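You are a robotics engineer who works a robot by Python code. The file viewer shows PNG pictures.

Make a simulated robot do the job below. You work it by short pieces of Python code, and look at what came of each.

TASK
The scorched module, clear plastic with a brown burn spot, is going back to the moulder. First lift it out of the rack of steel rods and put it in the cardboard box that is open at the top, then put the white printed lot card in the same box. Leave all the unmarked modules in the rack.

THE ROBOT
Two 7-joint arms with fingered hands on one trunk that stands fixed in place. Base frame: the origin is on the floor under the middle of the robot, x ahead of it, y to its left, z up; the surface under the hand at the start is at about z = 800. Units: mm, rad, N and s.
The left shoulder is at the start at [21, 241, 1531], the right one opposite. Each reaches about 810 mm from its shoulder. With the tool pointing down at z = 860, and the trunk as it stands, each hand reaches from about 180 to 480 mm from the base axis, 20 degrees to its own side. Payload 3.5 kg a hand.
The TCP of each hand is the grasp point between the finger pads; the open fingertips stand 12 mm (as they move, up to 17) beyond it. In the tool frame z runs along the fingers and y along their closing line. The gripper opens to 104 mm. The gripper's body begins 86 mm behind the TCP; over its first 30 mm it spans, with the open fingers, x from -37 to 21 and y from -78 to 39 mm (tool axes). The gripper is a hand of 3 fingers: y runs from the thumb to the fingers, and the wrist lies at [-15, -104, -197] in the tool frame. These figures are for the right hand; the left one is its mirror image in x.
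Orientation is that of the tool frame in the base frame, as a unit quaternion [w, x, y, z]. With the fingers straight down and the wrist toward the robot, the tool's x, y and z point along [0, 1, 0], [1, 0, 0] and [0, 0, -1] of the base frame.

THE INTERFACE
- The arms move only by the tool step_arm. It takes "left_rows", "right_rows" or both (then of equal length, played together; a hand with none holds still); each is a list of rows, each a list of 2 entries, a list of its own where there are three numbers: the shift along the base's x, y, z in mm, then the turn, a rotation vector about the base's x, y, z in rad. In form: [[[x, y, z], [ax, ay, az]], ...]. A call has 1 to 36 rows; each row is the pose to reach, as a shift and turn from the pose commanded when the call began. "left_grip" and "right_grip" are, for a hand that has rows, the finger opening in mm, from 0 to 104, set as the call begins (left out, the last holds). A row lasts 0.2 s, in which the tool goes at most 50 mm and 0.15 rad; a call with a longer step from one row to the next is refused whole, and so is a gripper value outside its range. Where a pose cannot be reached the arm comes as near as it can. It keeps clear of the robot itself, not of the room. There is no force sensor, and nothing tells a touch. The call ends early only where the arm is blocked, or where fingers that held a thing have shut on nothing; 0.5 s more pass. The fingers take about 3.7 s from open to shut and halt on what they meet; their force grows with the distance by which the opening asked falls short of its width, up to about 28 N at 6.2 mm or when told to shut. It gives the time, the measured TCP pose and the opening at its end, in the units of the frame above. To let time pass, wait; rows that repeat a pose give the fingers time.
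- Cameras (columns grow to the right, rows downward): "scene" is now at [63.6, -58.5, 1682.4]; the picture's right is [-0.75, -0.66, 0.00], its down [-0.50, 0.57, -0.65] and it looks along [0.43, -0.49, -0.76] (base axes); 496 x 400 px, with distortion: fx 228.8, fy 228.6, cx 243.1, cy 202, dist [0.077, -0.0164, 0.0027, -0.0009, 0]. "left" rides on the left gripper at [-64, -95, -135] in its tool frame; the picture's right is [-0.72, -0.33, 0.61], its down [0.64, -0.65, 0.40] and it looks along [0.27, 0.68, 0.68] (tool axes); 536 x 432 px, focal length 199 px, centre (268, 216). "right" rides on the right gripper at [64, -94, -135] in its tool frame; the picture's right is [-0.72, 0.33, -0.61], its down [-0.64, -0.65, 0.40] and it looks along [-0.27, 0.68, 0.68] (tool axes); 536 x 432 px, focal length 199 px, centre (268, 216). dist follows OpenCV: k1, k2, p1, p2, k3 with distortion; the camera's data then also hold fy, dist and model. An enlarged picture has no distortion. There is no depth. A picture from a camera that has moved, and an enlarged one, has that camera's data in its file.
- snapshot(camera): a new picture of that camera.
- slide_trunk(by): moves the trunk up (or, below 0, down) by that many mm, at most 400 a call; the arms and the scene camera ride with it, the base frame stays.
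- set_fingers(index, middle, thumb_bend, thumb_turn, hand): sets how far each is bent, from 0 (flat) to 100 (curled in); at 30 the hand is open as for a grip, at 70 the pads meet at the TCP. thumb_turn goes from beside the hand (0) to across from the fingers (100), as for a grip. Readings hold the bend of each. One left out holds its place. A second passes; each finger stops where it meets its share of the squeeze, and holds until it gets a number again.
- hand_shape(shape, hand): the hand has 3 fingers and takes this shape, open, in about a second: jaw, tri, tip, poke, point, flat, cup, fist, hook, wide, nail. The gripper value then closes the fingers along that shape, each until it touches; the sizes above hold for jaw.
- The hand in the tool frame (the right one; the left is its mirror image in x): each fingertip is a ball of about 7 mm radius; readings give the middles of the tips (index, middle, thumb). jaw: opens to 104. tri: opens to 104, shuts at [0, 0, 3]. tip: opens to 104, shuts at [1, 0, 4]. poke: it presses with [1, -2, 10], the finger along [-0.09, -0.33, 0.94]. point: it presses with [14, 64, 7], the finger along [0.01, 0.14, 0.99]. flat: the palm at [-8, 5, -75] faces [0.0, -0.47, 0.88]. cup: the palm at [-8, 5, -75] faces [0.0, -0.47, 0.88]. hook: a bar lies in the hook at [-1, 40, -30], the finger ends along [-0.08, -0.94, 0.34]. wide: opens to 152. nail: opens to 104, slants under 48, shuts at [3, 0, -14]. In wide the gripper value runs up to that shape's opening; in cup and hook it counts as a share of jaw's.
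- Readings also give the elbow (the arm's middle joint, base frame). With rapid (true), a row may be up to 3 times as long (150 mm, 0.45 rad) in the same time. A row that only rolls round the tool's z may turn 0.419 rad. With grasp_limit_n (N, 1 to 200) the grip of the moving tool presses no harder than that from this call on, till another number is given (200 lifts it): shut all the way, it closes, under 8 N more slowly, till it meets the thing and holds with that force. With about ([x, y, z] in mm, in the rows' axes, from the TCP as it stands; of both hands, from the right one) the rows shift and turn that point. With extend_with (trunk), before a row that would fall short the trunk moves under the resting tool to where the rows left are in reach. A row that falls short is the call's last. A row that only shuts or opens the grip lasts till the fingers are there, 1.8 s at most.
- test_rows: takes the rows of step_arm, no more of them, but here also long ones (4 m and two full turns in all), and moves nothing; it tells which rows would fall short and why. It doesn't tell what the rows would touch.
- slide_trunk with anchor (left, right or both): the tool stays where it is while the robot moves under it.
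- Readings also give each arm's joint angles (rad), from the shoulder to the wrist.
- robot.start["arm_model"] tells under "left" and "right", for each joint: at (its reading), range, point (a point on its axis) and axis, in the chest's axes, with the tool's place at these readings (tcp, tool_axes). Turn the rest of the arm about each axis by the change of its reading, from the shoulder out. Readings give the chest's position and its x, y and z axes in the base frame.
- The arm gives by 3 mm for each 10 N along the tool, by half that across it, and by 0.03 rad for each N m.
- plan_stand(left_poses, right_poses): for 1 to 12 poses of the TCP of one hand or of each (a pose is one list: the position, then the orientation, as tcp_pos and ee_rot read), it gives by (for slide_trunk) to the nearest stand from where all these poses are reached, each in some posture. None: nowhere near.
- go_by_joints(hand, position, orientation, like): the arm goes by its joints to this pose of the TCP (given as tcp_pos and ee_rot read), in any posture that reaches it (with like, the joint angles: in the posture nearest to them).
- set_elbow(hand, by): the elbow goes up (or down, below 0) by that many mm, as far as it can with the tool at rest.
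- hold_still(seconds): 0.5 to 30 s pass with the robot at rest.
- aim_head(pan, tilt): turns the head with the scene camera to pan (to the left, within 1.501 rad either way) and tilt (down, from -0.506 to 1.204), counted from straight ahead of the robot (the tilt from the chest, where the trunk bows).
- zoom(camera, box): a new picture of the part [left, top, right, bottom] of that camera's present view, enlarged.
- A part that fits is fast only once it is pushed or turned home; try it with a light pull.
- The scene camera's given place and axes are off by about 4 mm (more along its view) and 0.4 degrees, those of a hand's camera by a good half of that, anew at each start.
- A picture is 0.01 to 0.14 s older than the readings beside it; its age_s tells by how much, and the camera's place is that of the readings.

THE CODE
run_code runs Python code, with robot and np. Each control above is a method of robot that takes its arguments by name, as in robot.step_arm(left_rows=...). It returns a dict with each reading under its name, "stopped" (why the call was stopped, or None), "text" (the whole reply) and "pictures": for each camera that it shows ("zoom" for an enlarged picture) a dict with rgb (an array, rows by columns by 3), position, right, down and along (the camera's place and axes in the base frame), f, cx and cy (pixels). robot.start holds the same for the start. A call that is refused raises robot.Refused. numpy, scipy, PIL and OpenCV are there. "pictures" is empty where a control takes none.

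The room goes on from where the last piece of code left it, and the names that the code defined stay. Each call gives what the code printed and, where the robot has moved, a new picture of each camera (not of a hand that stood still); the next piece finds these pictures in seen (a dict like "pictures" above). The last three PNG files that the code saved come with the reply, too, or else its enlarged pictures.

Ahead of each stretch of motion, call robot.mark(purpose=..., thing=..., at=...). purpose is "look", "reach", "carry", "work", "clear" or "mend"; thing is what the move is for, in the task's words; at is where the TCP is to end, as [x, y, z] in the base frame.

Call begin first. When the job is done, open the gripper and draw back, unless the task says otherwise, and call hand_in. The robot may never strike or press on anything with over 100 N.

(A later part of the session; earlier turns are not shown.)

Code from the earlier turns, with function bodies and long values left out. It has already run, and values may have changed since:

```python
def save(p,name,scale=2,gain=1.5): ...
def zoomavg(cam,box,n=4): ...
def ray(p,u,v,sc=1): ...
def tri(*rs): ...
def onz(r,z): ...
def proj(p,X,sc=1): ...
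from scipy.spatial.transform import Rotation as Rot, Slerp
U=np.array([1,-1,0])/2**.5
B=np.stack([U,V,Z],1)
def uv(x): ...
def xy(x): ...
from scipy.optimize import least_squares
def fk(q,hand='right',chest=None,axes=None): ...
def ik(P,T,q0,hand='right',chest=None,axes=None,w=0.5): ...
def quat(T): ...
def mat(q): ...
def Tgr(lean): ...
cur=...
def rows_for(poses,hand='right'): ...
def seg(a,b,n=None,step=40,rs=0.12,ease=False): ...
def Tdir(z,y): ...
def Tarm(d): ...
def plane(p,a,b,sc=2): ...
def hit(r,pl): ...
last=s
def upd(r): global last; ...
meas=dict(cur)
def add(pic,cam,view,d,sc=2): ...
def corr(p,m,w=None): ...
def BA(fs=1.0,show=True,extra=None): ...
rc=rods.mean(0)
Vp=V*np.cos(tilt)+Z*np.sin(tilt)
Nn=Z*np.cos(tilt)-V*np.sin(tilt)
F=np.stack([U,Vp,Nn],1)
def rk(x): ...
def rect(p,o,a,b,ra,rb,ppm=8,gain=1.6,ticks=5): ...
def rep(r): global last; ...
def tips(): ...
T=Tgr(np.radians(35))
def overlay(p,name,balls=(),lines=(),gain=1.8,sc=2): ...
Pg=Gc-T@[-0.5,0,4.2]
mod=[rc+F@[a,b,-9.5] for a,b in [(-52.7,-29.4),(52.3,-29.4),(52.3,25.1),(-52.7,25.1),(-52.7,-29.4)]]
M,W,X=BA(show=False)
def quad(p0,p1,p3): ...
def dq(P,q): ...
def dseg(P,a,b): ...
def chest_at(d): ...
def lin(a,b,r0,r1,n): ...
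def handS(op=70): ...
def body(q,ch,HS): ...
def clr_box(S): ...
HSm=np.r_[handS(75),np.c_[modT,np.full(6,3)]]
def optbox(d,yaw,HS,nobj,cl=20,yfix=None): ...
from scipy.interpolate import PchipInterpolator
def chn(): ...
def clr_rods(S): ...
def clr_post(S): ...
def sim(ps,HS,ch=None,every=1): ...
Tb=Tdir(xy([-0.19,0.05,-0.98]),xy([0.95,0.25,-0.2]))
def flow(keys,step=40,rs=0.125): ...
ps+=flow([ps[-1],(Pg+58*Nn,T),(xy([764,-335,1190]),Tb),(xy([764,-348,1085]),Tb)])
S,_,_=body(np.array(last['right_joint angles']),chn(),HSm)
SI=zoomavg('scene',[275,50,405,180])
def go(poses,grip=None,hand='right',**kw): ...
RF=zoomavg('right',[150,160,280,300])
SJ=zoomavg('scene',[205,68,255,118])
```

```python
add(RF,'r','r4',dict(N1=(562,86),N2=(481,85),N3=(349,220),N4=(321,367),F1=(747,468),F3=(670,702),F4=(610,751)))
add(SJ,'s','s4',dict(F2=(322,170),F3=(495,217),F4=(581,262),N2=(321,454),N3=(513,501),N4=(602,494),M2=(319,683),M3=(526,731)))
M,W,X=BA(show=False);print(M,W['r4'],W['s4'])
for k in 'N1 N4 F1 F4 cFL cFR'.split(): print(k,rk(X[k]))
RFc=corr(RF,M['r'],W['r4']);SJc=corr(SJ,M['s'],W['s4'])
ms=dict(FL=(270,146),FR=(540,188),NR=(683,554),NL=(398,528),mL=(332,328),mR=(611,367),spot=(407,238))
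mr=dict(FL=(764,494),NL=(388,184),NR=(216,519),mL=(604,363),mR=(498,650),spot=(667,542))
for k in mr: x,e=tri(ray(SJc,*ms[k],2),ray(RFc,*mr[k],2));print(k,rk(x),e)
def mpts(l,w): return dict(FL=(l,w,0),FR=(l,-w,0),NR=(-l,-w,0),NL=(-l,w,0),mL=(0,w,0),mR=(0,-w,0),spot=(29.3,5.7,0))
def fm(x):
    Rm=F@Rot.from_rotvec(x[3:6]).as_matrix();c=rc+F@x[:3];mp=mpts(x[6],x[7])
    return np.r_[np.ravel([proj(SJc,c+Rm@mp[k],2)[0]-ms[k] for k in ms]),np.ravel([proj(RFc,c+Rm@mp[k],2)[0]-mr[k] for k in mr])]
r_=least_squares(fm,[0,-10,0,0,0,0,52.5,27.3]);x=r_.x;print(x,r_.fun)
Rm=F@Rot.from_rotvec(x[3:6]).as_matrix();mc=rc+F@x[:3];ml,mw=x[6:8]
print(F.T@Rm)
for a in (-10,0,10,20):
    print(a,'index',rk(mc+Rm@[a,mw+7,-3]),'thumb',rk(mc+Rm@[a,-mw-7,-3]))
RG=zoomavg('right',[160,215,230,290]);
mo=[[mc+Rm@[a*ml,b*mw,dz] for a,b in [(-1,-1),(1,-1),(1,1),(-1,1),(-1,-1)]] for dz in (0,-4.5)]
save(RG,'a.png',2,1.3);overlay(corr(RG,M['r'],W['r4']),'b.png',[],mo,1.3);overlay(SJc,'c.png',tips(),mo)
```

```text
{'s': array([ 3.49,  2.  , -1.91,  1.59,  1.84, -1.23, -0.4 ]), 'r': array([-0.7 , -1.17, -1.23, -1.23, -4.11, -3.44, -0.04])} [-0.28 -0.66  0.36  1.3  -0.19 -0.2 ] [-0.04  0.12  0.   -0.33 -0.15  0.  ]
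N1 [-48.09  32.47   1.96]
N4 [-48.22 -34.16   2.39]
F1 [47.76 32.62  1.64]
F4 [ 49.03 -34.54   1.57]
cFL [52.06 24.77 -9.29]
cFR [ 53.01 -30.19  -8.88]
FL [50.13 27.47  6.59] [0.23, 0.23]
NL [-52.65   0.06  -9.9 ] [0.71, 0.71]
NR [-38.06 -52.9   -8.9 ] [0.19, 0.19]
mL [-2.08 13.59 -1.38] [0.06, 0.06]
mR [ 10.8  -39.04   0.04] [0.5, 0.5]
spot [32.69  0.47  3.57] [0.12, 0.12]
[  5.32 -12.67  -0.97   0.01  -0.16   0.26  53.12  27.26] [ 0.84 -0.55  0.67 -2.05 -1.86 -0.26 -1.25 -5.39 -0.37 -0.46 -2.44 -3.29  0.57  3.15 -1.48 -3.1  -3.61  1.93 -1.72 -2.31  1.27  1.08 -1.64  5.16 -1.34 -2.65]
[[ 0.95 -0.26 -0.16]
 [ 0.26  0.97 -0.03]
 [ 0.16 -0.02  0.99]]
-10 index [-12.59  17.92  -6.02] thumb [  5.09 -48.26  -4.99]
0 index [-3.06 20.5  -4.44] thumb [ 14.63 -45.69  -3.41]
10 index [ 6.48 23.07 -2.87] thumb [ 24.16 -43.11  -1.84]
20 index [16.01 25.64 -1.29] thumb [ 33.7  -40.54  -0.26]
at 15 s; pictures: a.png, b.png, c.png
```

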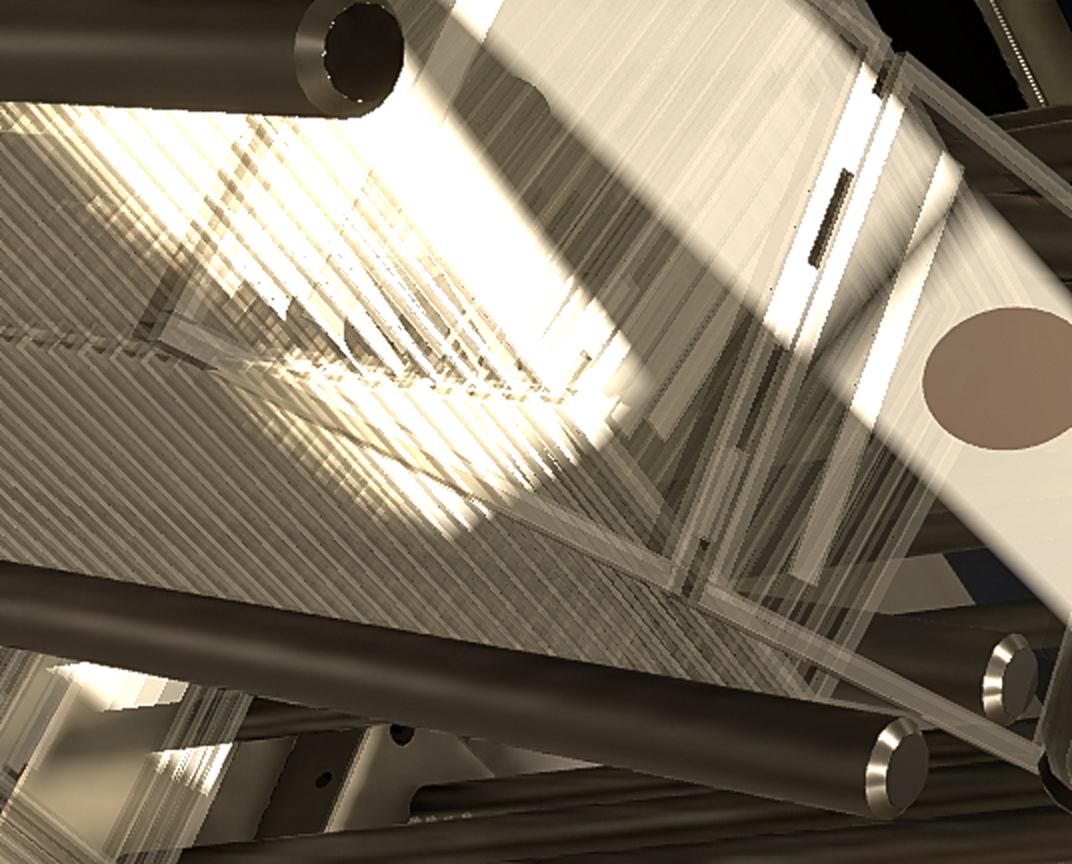

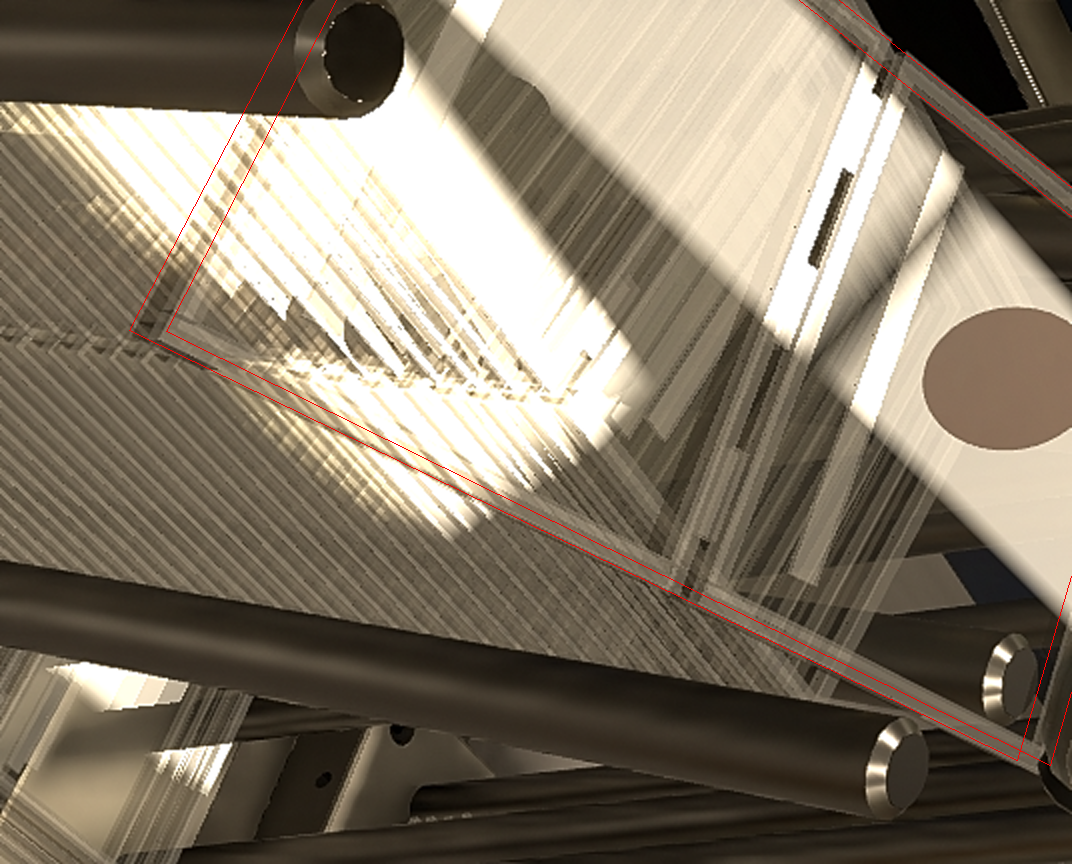

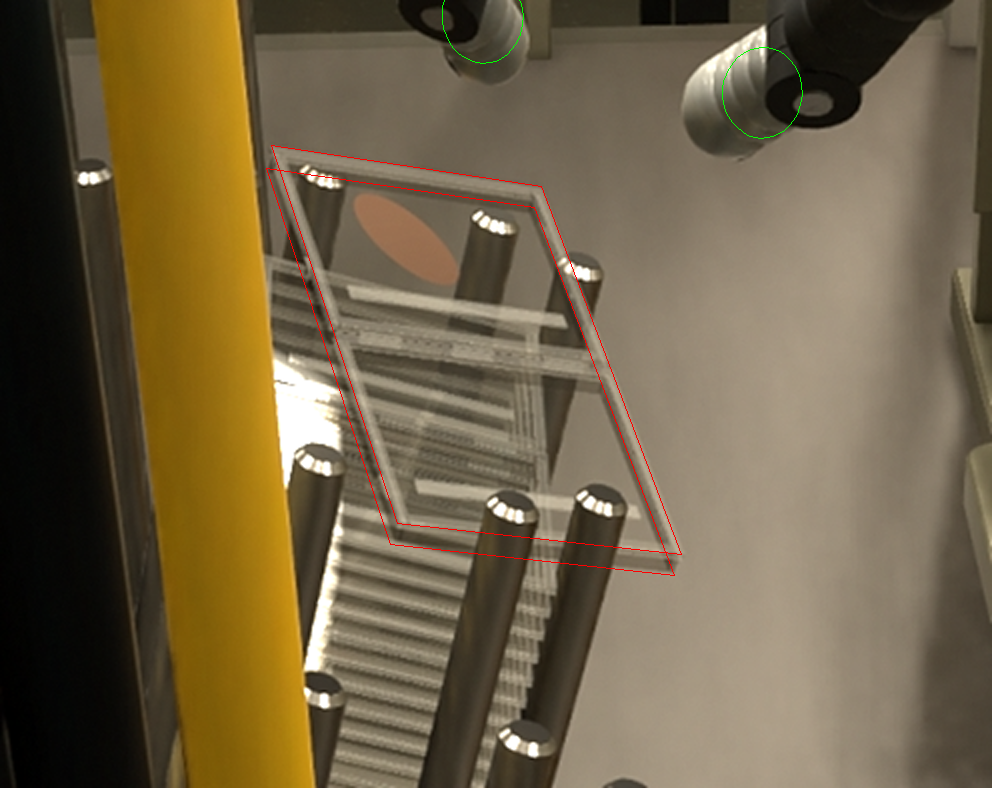

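```python
lam=np.radians(26)
T2=Tdir(-Rm[:,2]*np.cos(lam)+Rm[:,0]*np.sin(lam),Rm[:,1])
G2=mc+Rm@[7,0,-3.6];Pg2=G2-T2@[0,0,3.5]
ps=flow([cur['right'],(Pg2+28*Rm[:,2]-6*Rm[:,0],T2),(Pg2+14*Rm[:,2],T2)],step=10,rs=0.07)
ps+=seg(ps[-1],(Pg2-0.4*Rm[:,2],T2),n=3)
print(robot.test_rows(right_rows=rows_for(ps))['text']);q=sim(ps,handS(72))
```

```text
every row is in reach
right fingertips at the last pose, as now bent (base frame): [[596.0, -538.0, 1177.0], [552.0, -559.0, 1217.0], [571.0, -581.0, 1165.0]]
0 [ 797.  -13. 1226.] [ 0.89  1.31 -0.49  1.27 -1.38  0.88  1.97] e0.0 box 169 rods 56 post 179 low 1201 elb [ 460. -290. 1289.]
1 [ 797.  -11. 1224.] [ 0.89  1.3  -0.48  1.25 -1.33  0.9   1.89] e0.0 box 168 rods 55 post 178 low 1199 elb [ 462. -287. 1286.]
2 [ 797.   -8. 1220.] [ 0.89  1.27 -0.46  1.21 -1.29  0.94  1.78] e0.0 box 168 rods 53 post 177 low 1196 elb [ 464. -282. 1282.]
3 [ 796.   -4. 1216.] [ 0.9   1.25 -0.44  1.16 -1.26  0.98  1.68] e0.0 box 163 rods 47 post 175 low 1192 elb [ 466. -276. 1278.]
4 [ 796.   -0. 1211.] [ 0.91  1.22 -0.43  1.12 -1.23  1.02  1.58] e0.0 box 154 rods 40 post 173 low 1187 elb [ 468. -268. 1274.]
5 [ 796.    4. 1203.] [ 0.91  1.19 -0.43  1.08 -1.22  1.05  1.51] e0.0 box 145 rods 33 post 170 low 1180 elb [ 470. -262. 1269.]
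6 [ 797.    9. 1196.] [ 0.91  1.17 -0.43  1.06 -1.22  1.04  1.49] e0.0 box 141 rods 28 post 168 low 1172 elb [ 471. -258. 1266.]
7 [ 802.   11. 1190.] [ 0.93  1.15 -0.44  1.03 -1.23  1.05  1.47] e0.0 box 137 rods 23 post 164 low 1167 elb [ 473. -252. 1264.]
8 [ 804.   12. 1188.] [ 0.94  1.14 -0.44  1.01 -1.23  1.05  1.45] e0.0 box 135 rods 20 post 163 low 1164 elb [ 474. -248. 1263.]
9 [ 805.   13. 1183.] [ 0.93  1.13 -0.44  1.   -1.23  1.05  1.44] e0.0 box 132 rods 18 post 162 low 1160 elb [ 474. -247. 1261.]
10 [ 805.   15. 1179.] [ 0.93  1.12 -0.44  0.99 -1.23  1.04  1.44] e0.0 box 129 rods 17 post 161 low 1155 elb [ 474. -245. 1259.]
11 [ 806.   16. 1174.] [ 0.92  1.12 -0.44  0.99 -1.23  1.04  1.43] e0.0 box 127 rods 17 post 160 low 1151 elb [ 475. -243. 1258.]
at 15 s; pictures: scene
```

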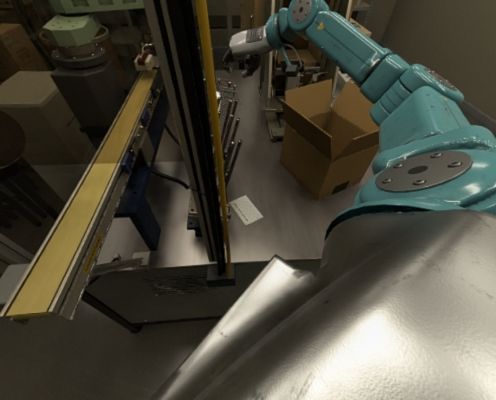

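```python
robot.mark(purpose='mend',thing='scorched module',at=list(map(float,Pg2)))
r=go(ps,grip=72)
def mk(x): return Rm.T@(x-mc)
print([mk(t) for t in tips()])
RH=zoomavg('right',[205,190,335,330]);RH['tool']=meas['right'];SK=zoomavg('scene',[205,72,260,122])
ln=[[mc+Rm@[7,-50,d],mc+Rm@[7,50,d]] for d in (0,-4)]
overlay(corr(RH,M['r']),'a.png',tips(),[mo[0]]+ln,1.5);overlay(corr(SK,M['s']),'b.png',tips(),[mo[0]]+ln)
```

```text
stopped None t 18.2 tcp [ 581.2 -557.1 1173.2] uv [ 804.9    17.04 1173.2 ] err [-0.35  1.34 -1.05] [ 6.99 -1.84 -1.8 ]
open 71.5 [42.0, 93.0, 42.0, 100.0] [[0.1, 43.8, 4.3], [-9.0, -4.2, -47.1], [-0.1, -43.8, 2.8]] q [0.922, 1.121, -0.447, 0.984, -1.218, 1.033, 1.422] elbow [ 475.18 -241.97 1260.3 ] chest [17.6, -1.3, 1331.1]
[array([ 6.19, 44.51, -5.5 ]), array([-8.28, -3.75, 44.4 ]), array([  5.39, -43.1 ,  -4.61])]
at 18 s; pictures: scene, right, a.png, b.png
```

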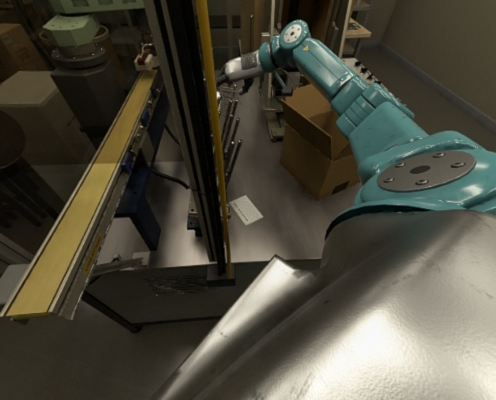

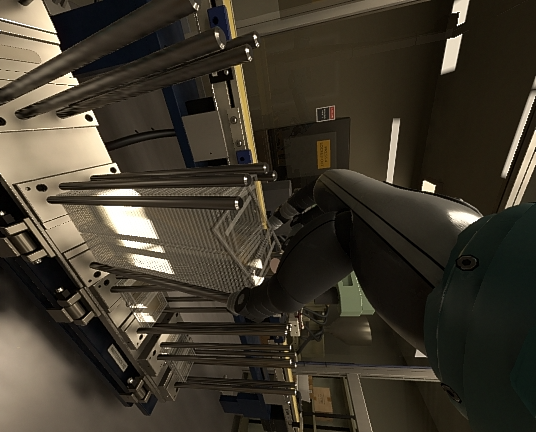

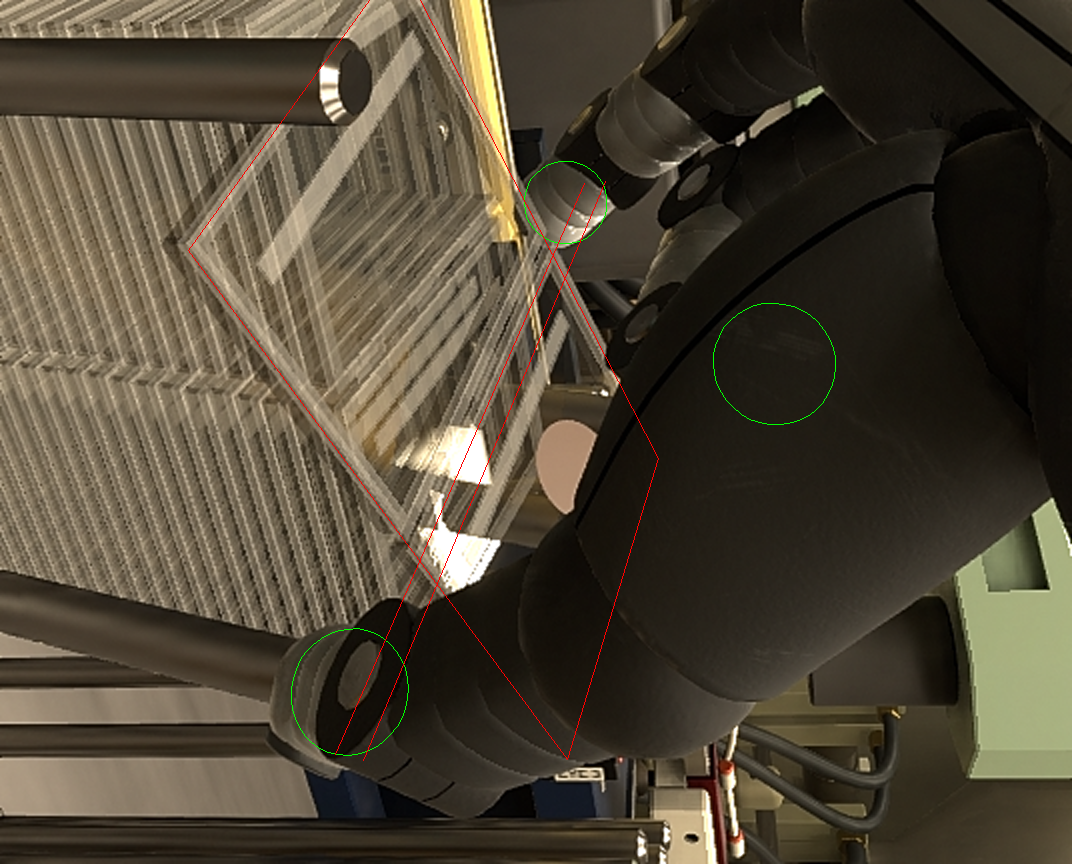

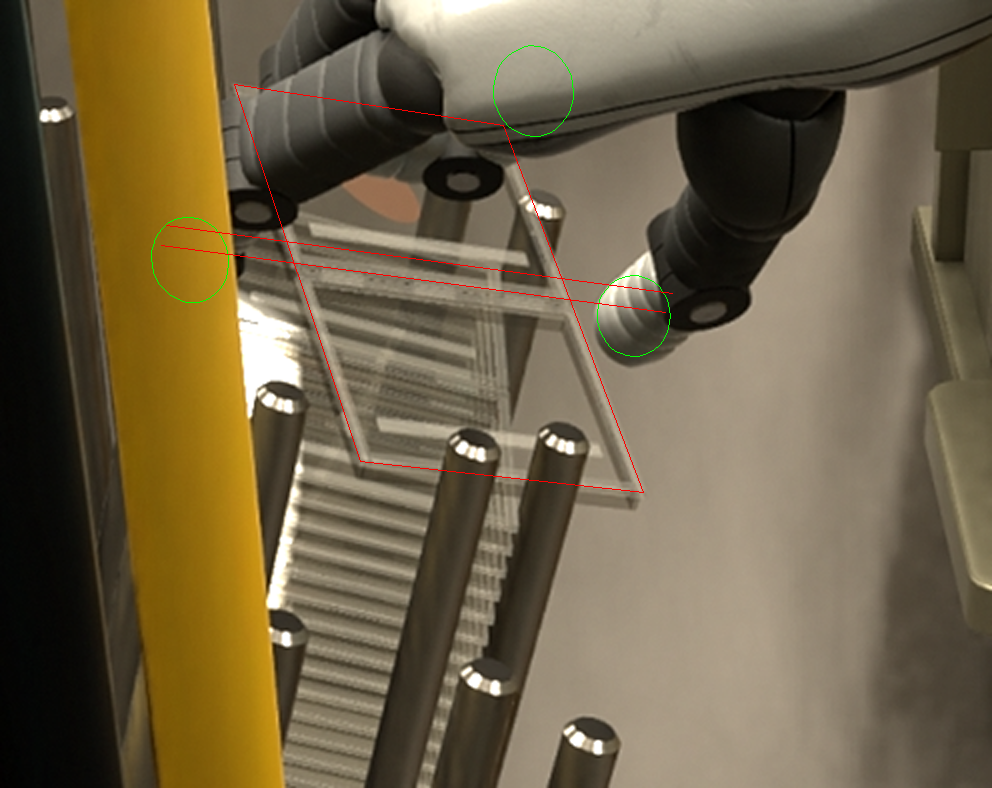

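```python
Pg3=Pg2+0.8*Rm[:,2]-0.3*Rm[:,1]
r=go([(Pg3,T2)]*5,grip=0,grasp_limit_n=7)
print([mk(t) for t in tips()])
RI=zoomavg('right',[205,190,335,330]);SL=zoomavg('scene',[205,72,260,122])
overlay(corr(RI,M['r']),'a.png',tips(),[mo[0]],1.5);overlay(corr(SL,M['s']),'b.png',tips(),[mo[0]])
```

```text
stopped None t 19.7 tcp [ 582.4 -556.1 1174.7] uv [ 805.04   18.6  1174.7 ] err [ 1.38  2.71 -0.6 ] [ 6.99 -1.84 -1.8 ]
open 50.6 [49.0, 94.0, 51.0, 100.0] [[-0.4, 33.1, 4.4], [-8.5, -3.8, -48.7], [0.9, -31.9, 3.0]] q [0.922, 1.121, -0.445, 0.986, -1.218, 1.035, 1.424] elbow [ 475.67 -240.06 1258.3 ] chest [18.6, 0.9, 1331.1]
[array([ 7.43, 35.6 , -4.52]), array([-8.64, -1.56, 46.54]), array([  5.4 , -29.39,  -4.24])]
at 20 s; pictures: scene, right, a.png, b.png
```

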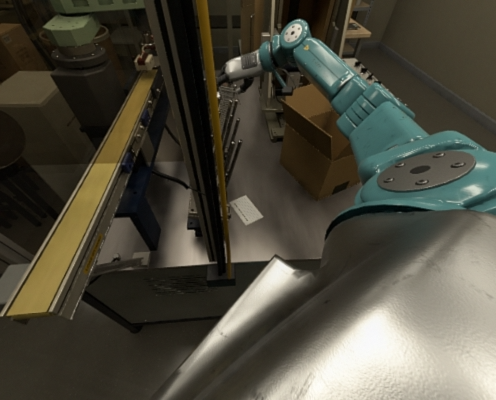

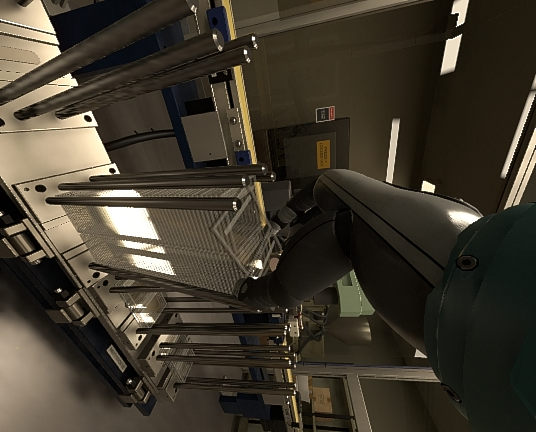

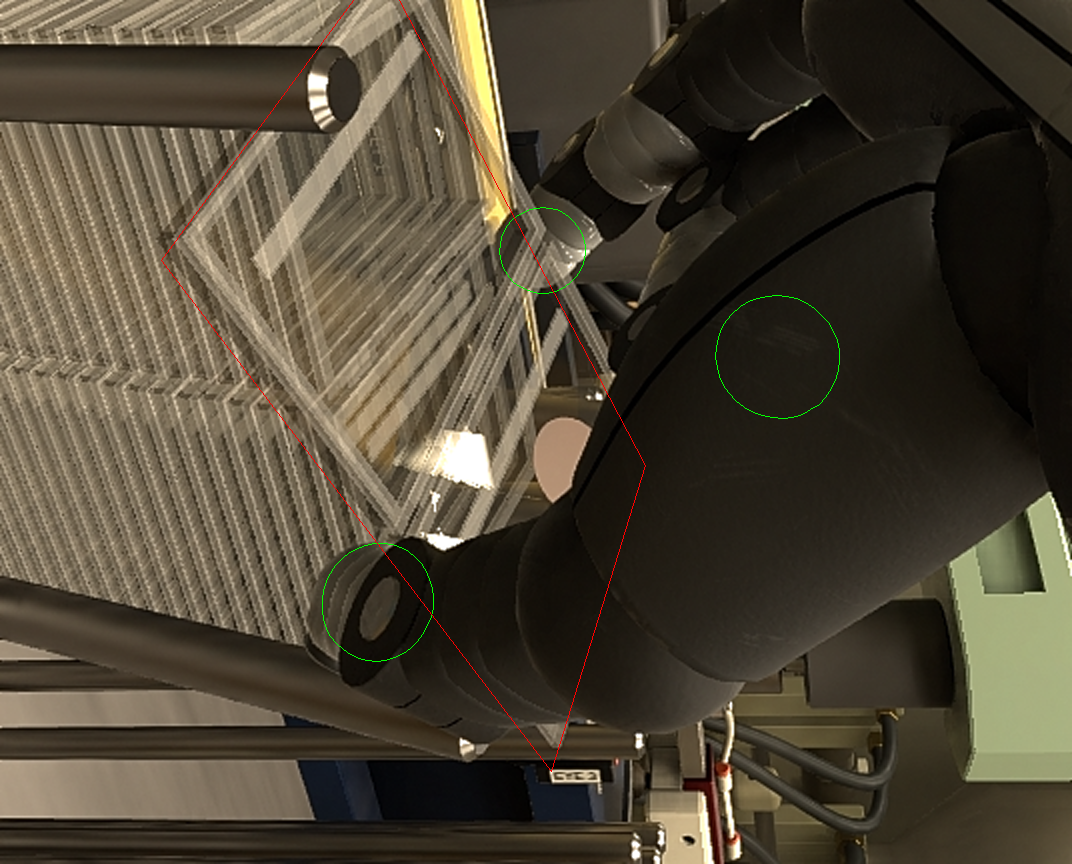

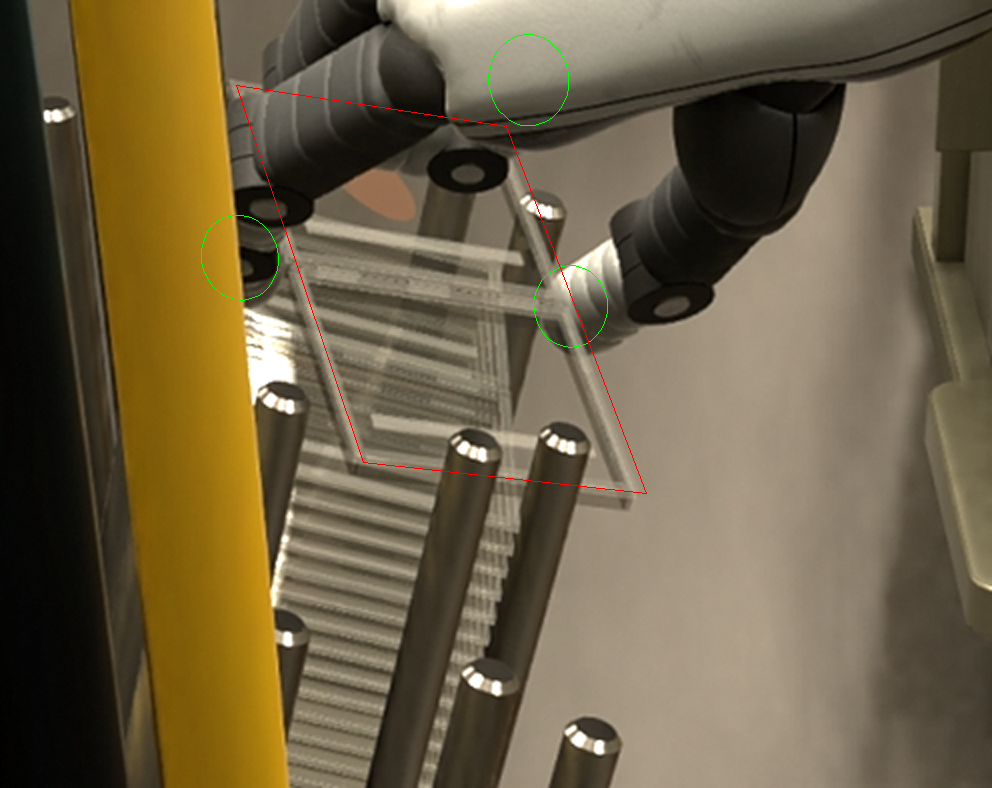

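```python
robot.mark(purpose='carry',thing='scorched module',at=list(map(float,xy([770,-356,955]))))
r=go(seg(cur['right'],(Pg3+6*Nn+1.5*U,T2),n=7))
RJ=zoomavg('right',[205,190,335,330]);SM=zoomavg('scene',[205,72,260,122])
save(RI,'a.png',2,1.5);save(RJ,'b.png',2,1.5);save(SM,'c.png',2,1.8)
```

```text
stopped None t 21.4 tcp [ 582.3 -559.3 1181.2] uv [ 807.23   16.26 1181.2 ] err [1.42 1.77 0.14] [ 6.99 -1.84 -1.8 ]
open 50.3 [49.0, 100.0, 51.0, 100.0] [[-0.4, 33.1, 4.4], [-9.5, -3.4, -58.9], [0.0, -30.7, 3.4]] q [0.948, 1.119, -0.45, 0.97, -1.225, 1.052, 1.426] elbow [ 478.29 -239.99 1260.  ] chest [18.4, 0.7, 1331.1]
at 22 s; pictures: scene, right, a.png, b.png, c.png
```

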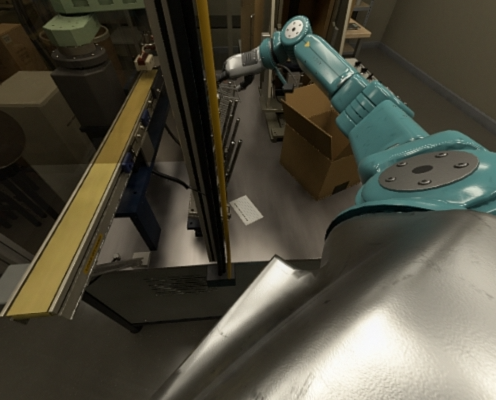

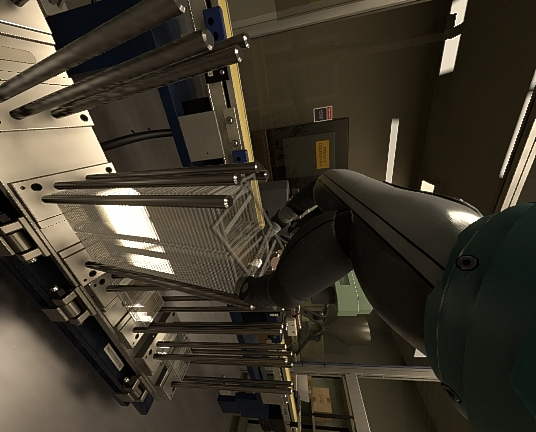

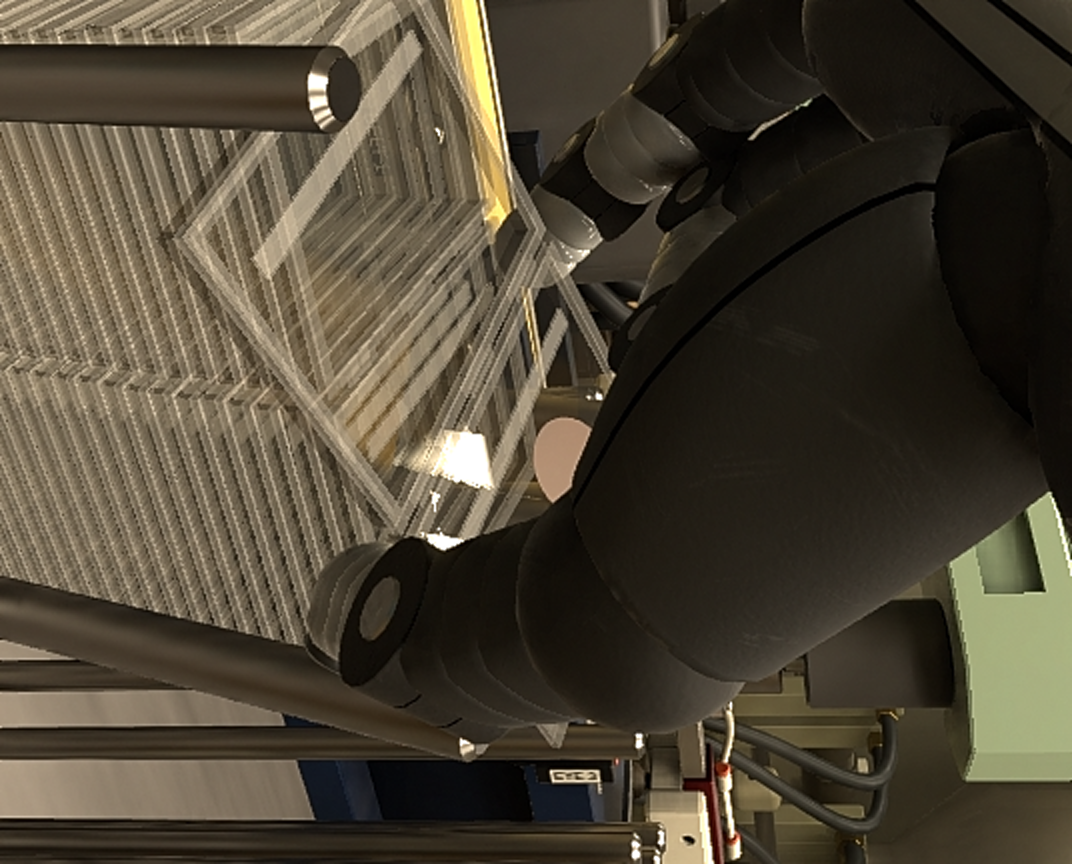

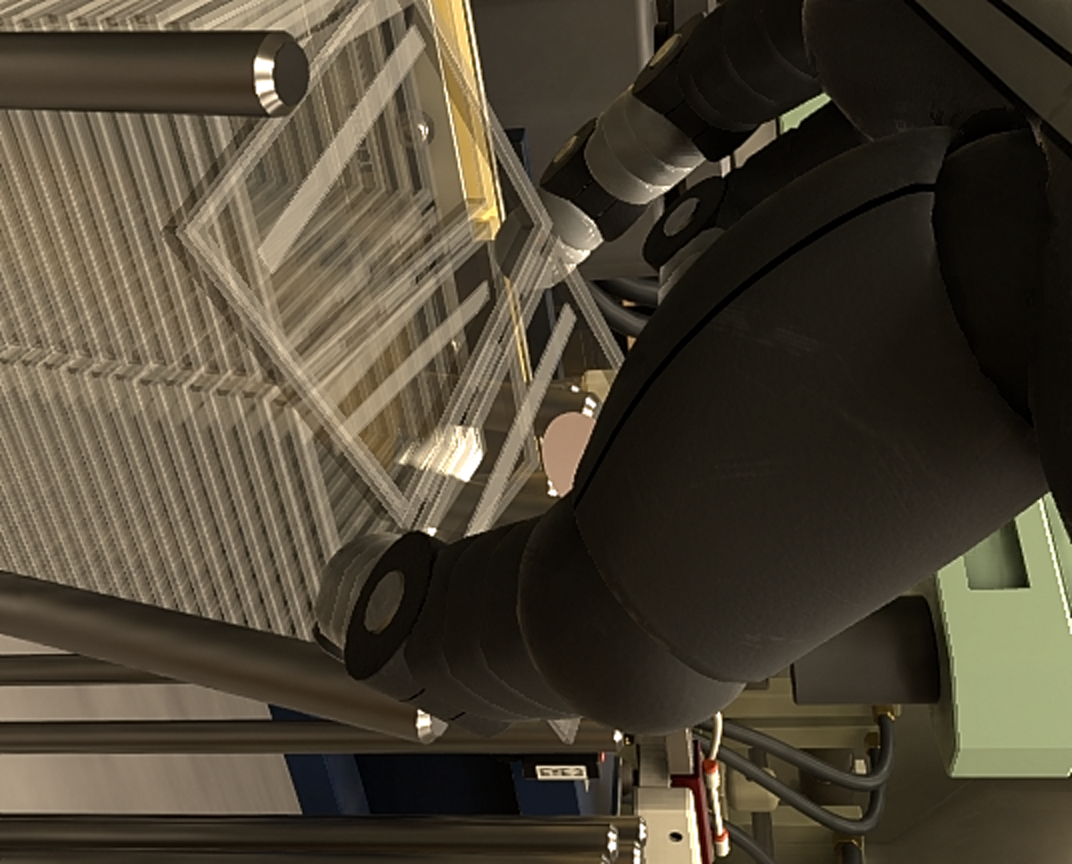

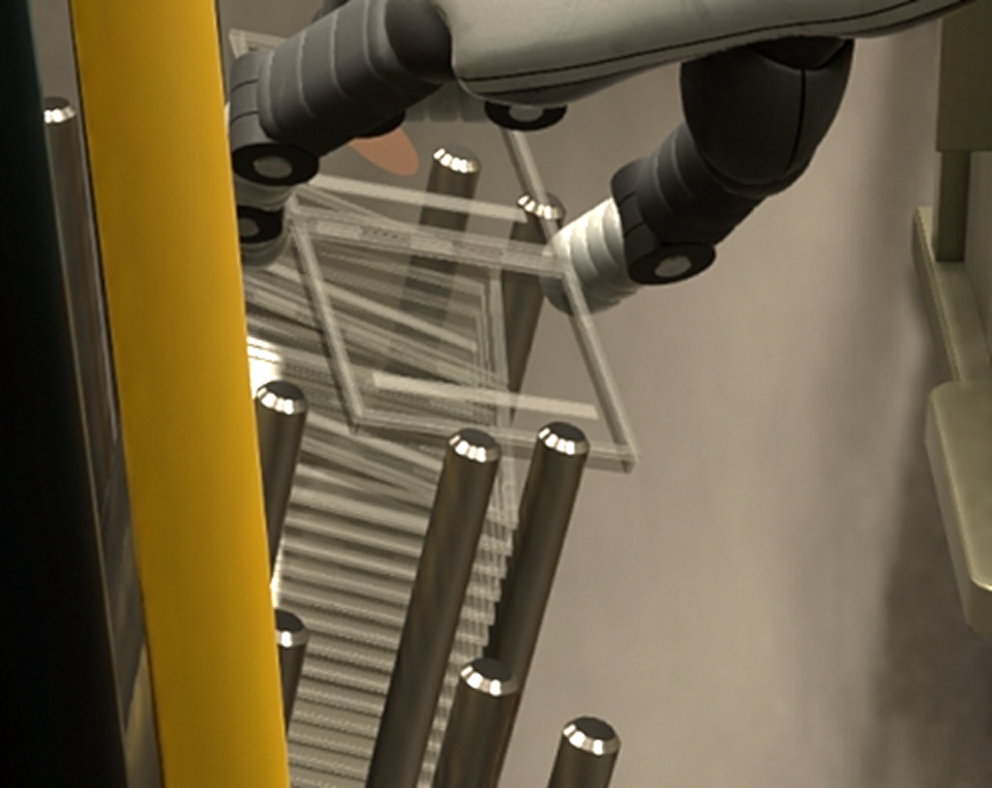

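```python
RK=zoomavg('right',[225,165,305,250],6);SN=zoomavg('scene',[212,80,244,110],6);RL=zoomavg('right',[195,160,295,300],6)
save(RK,'a.png',2,1.8);save(SN,'b.png',2,1.8)
st=[[rc+F@[a,b,n_] for a,b in [(-52.7,-30),(52.3,-30),(52.3,24.8),(-52.7,24.8),(-52.7,-30)]] for n_ in (-13.8,)]
overlay(corr(RL,M['r']),'c.png',tips(),st,1.8);print([rk(t) for t in tips()])
```

```text
[array([ 6.11, 23.34,  2.1 ]), array([-12.58, -18.87,  59.47]), array([ 21.54, -38.57,   3.21])]
at 22 s; pictures: a.png, b.png, c.png
```

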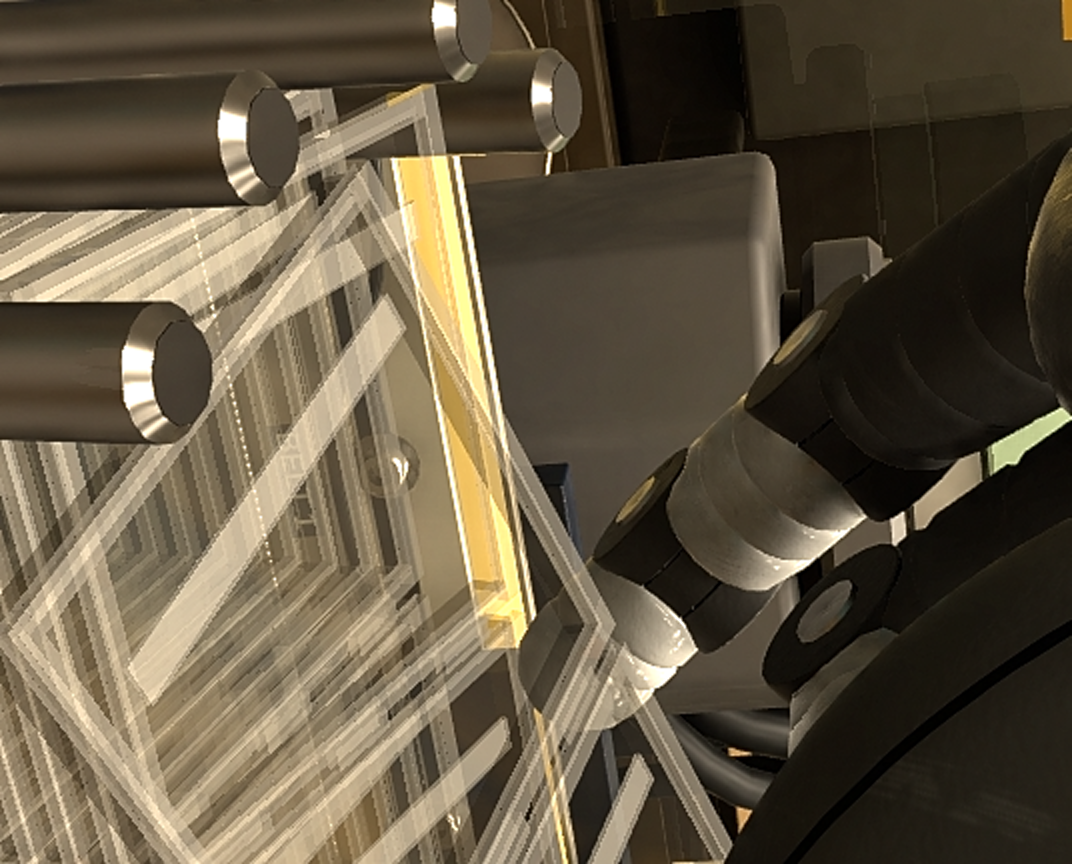

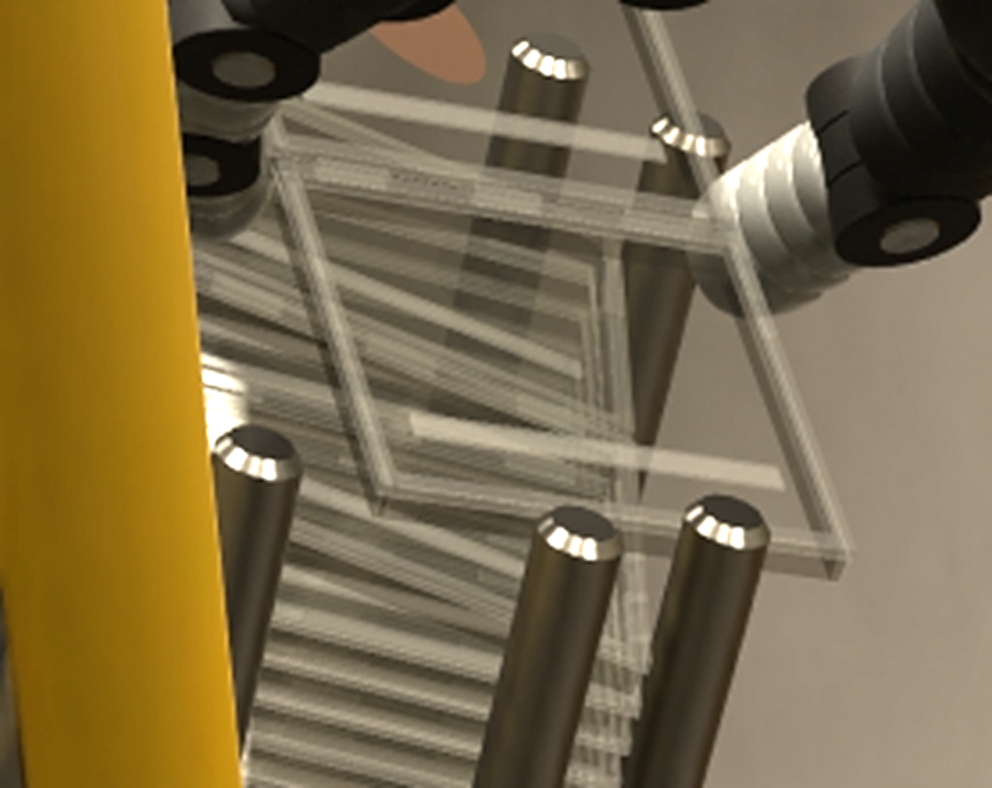

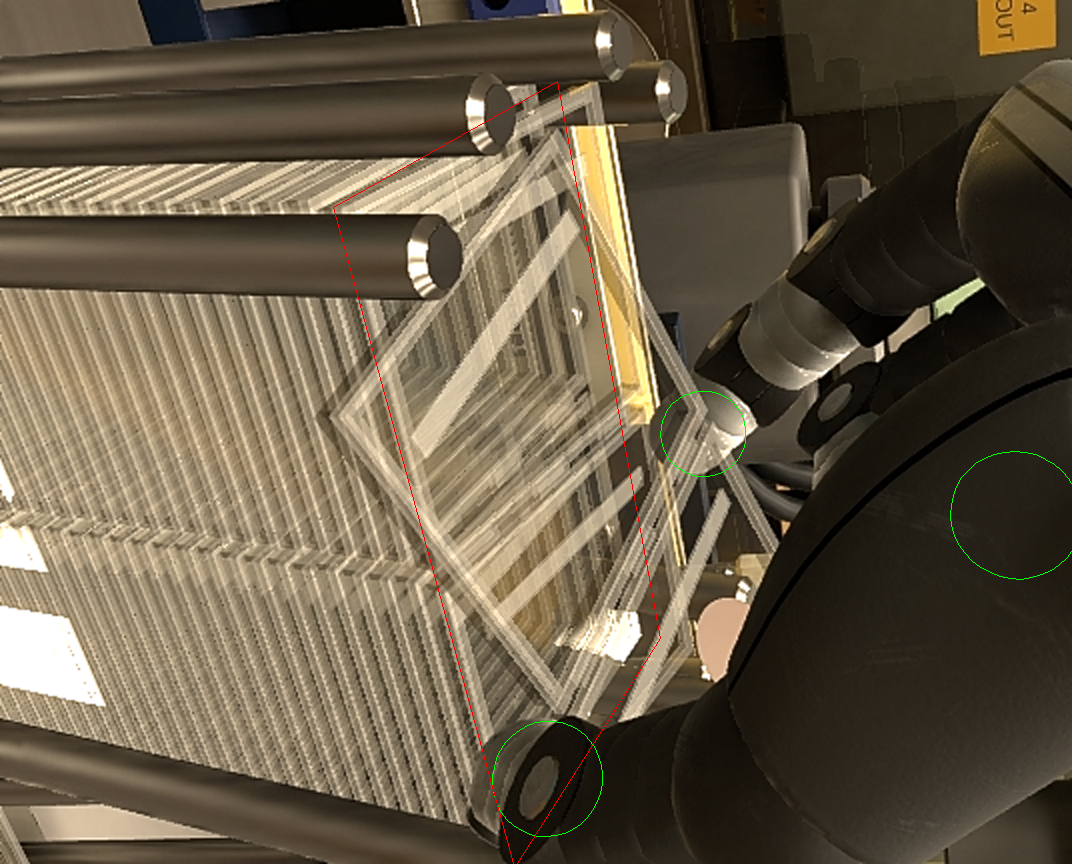

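```python
Pn=cur['right'][0]+6*Vp+0.5*U
robot.mark(purpose='mend',thing='unmarked module caught by the fingertip',at=list(map(float,Pn)))
r=go(seg(cur['right'],(Pn,T2),n=4))
SN=zoomavg('scene',[205,72,260,122]);RL=zoomavg('right',[195,160,295,300],6);RJ2=zoomavg('right',[205,190,335,330])
save(RJ2,'a.png',2,1.5);save(SN,'b.png',2,1.8)
overlay(corr(RL,M['r']),'c.png',tips(),st,1.8);print([rk(t) for t in tips()])
```

```text
stopped None t 23.3 tcp [ 585.9 -557.2 1183. ] uv [ 808.29   20.29 1183.  ] err [0.59 0.15 0.26] [ 5.43 -3.7  -4.92]
open 48.1 [51.0, 100.0, 50.0, 100.0] [[-0.2, 30.4, 4.3], [-9.5, -3.4, -58.9], [0.3, -32.6, 3.8]] q [0.969, 1.108, -0.461, 0.963, -1.241, 1.052, 1.435] elbow [ 477.58 -240.98 1258.2 ] chest [18.2, 0.4, 1330.5]
[array([ 7.73, 25.05,  2.67]), array([-11.71, -14.45,  59.99]), array([ 23.01, -36.06,   3.35])]
at 23 s; pictures: scene, right, a.png, b.png, c.png
```

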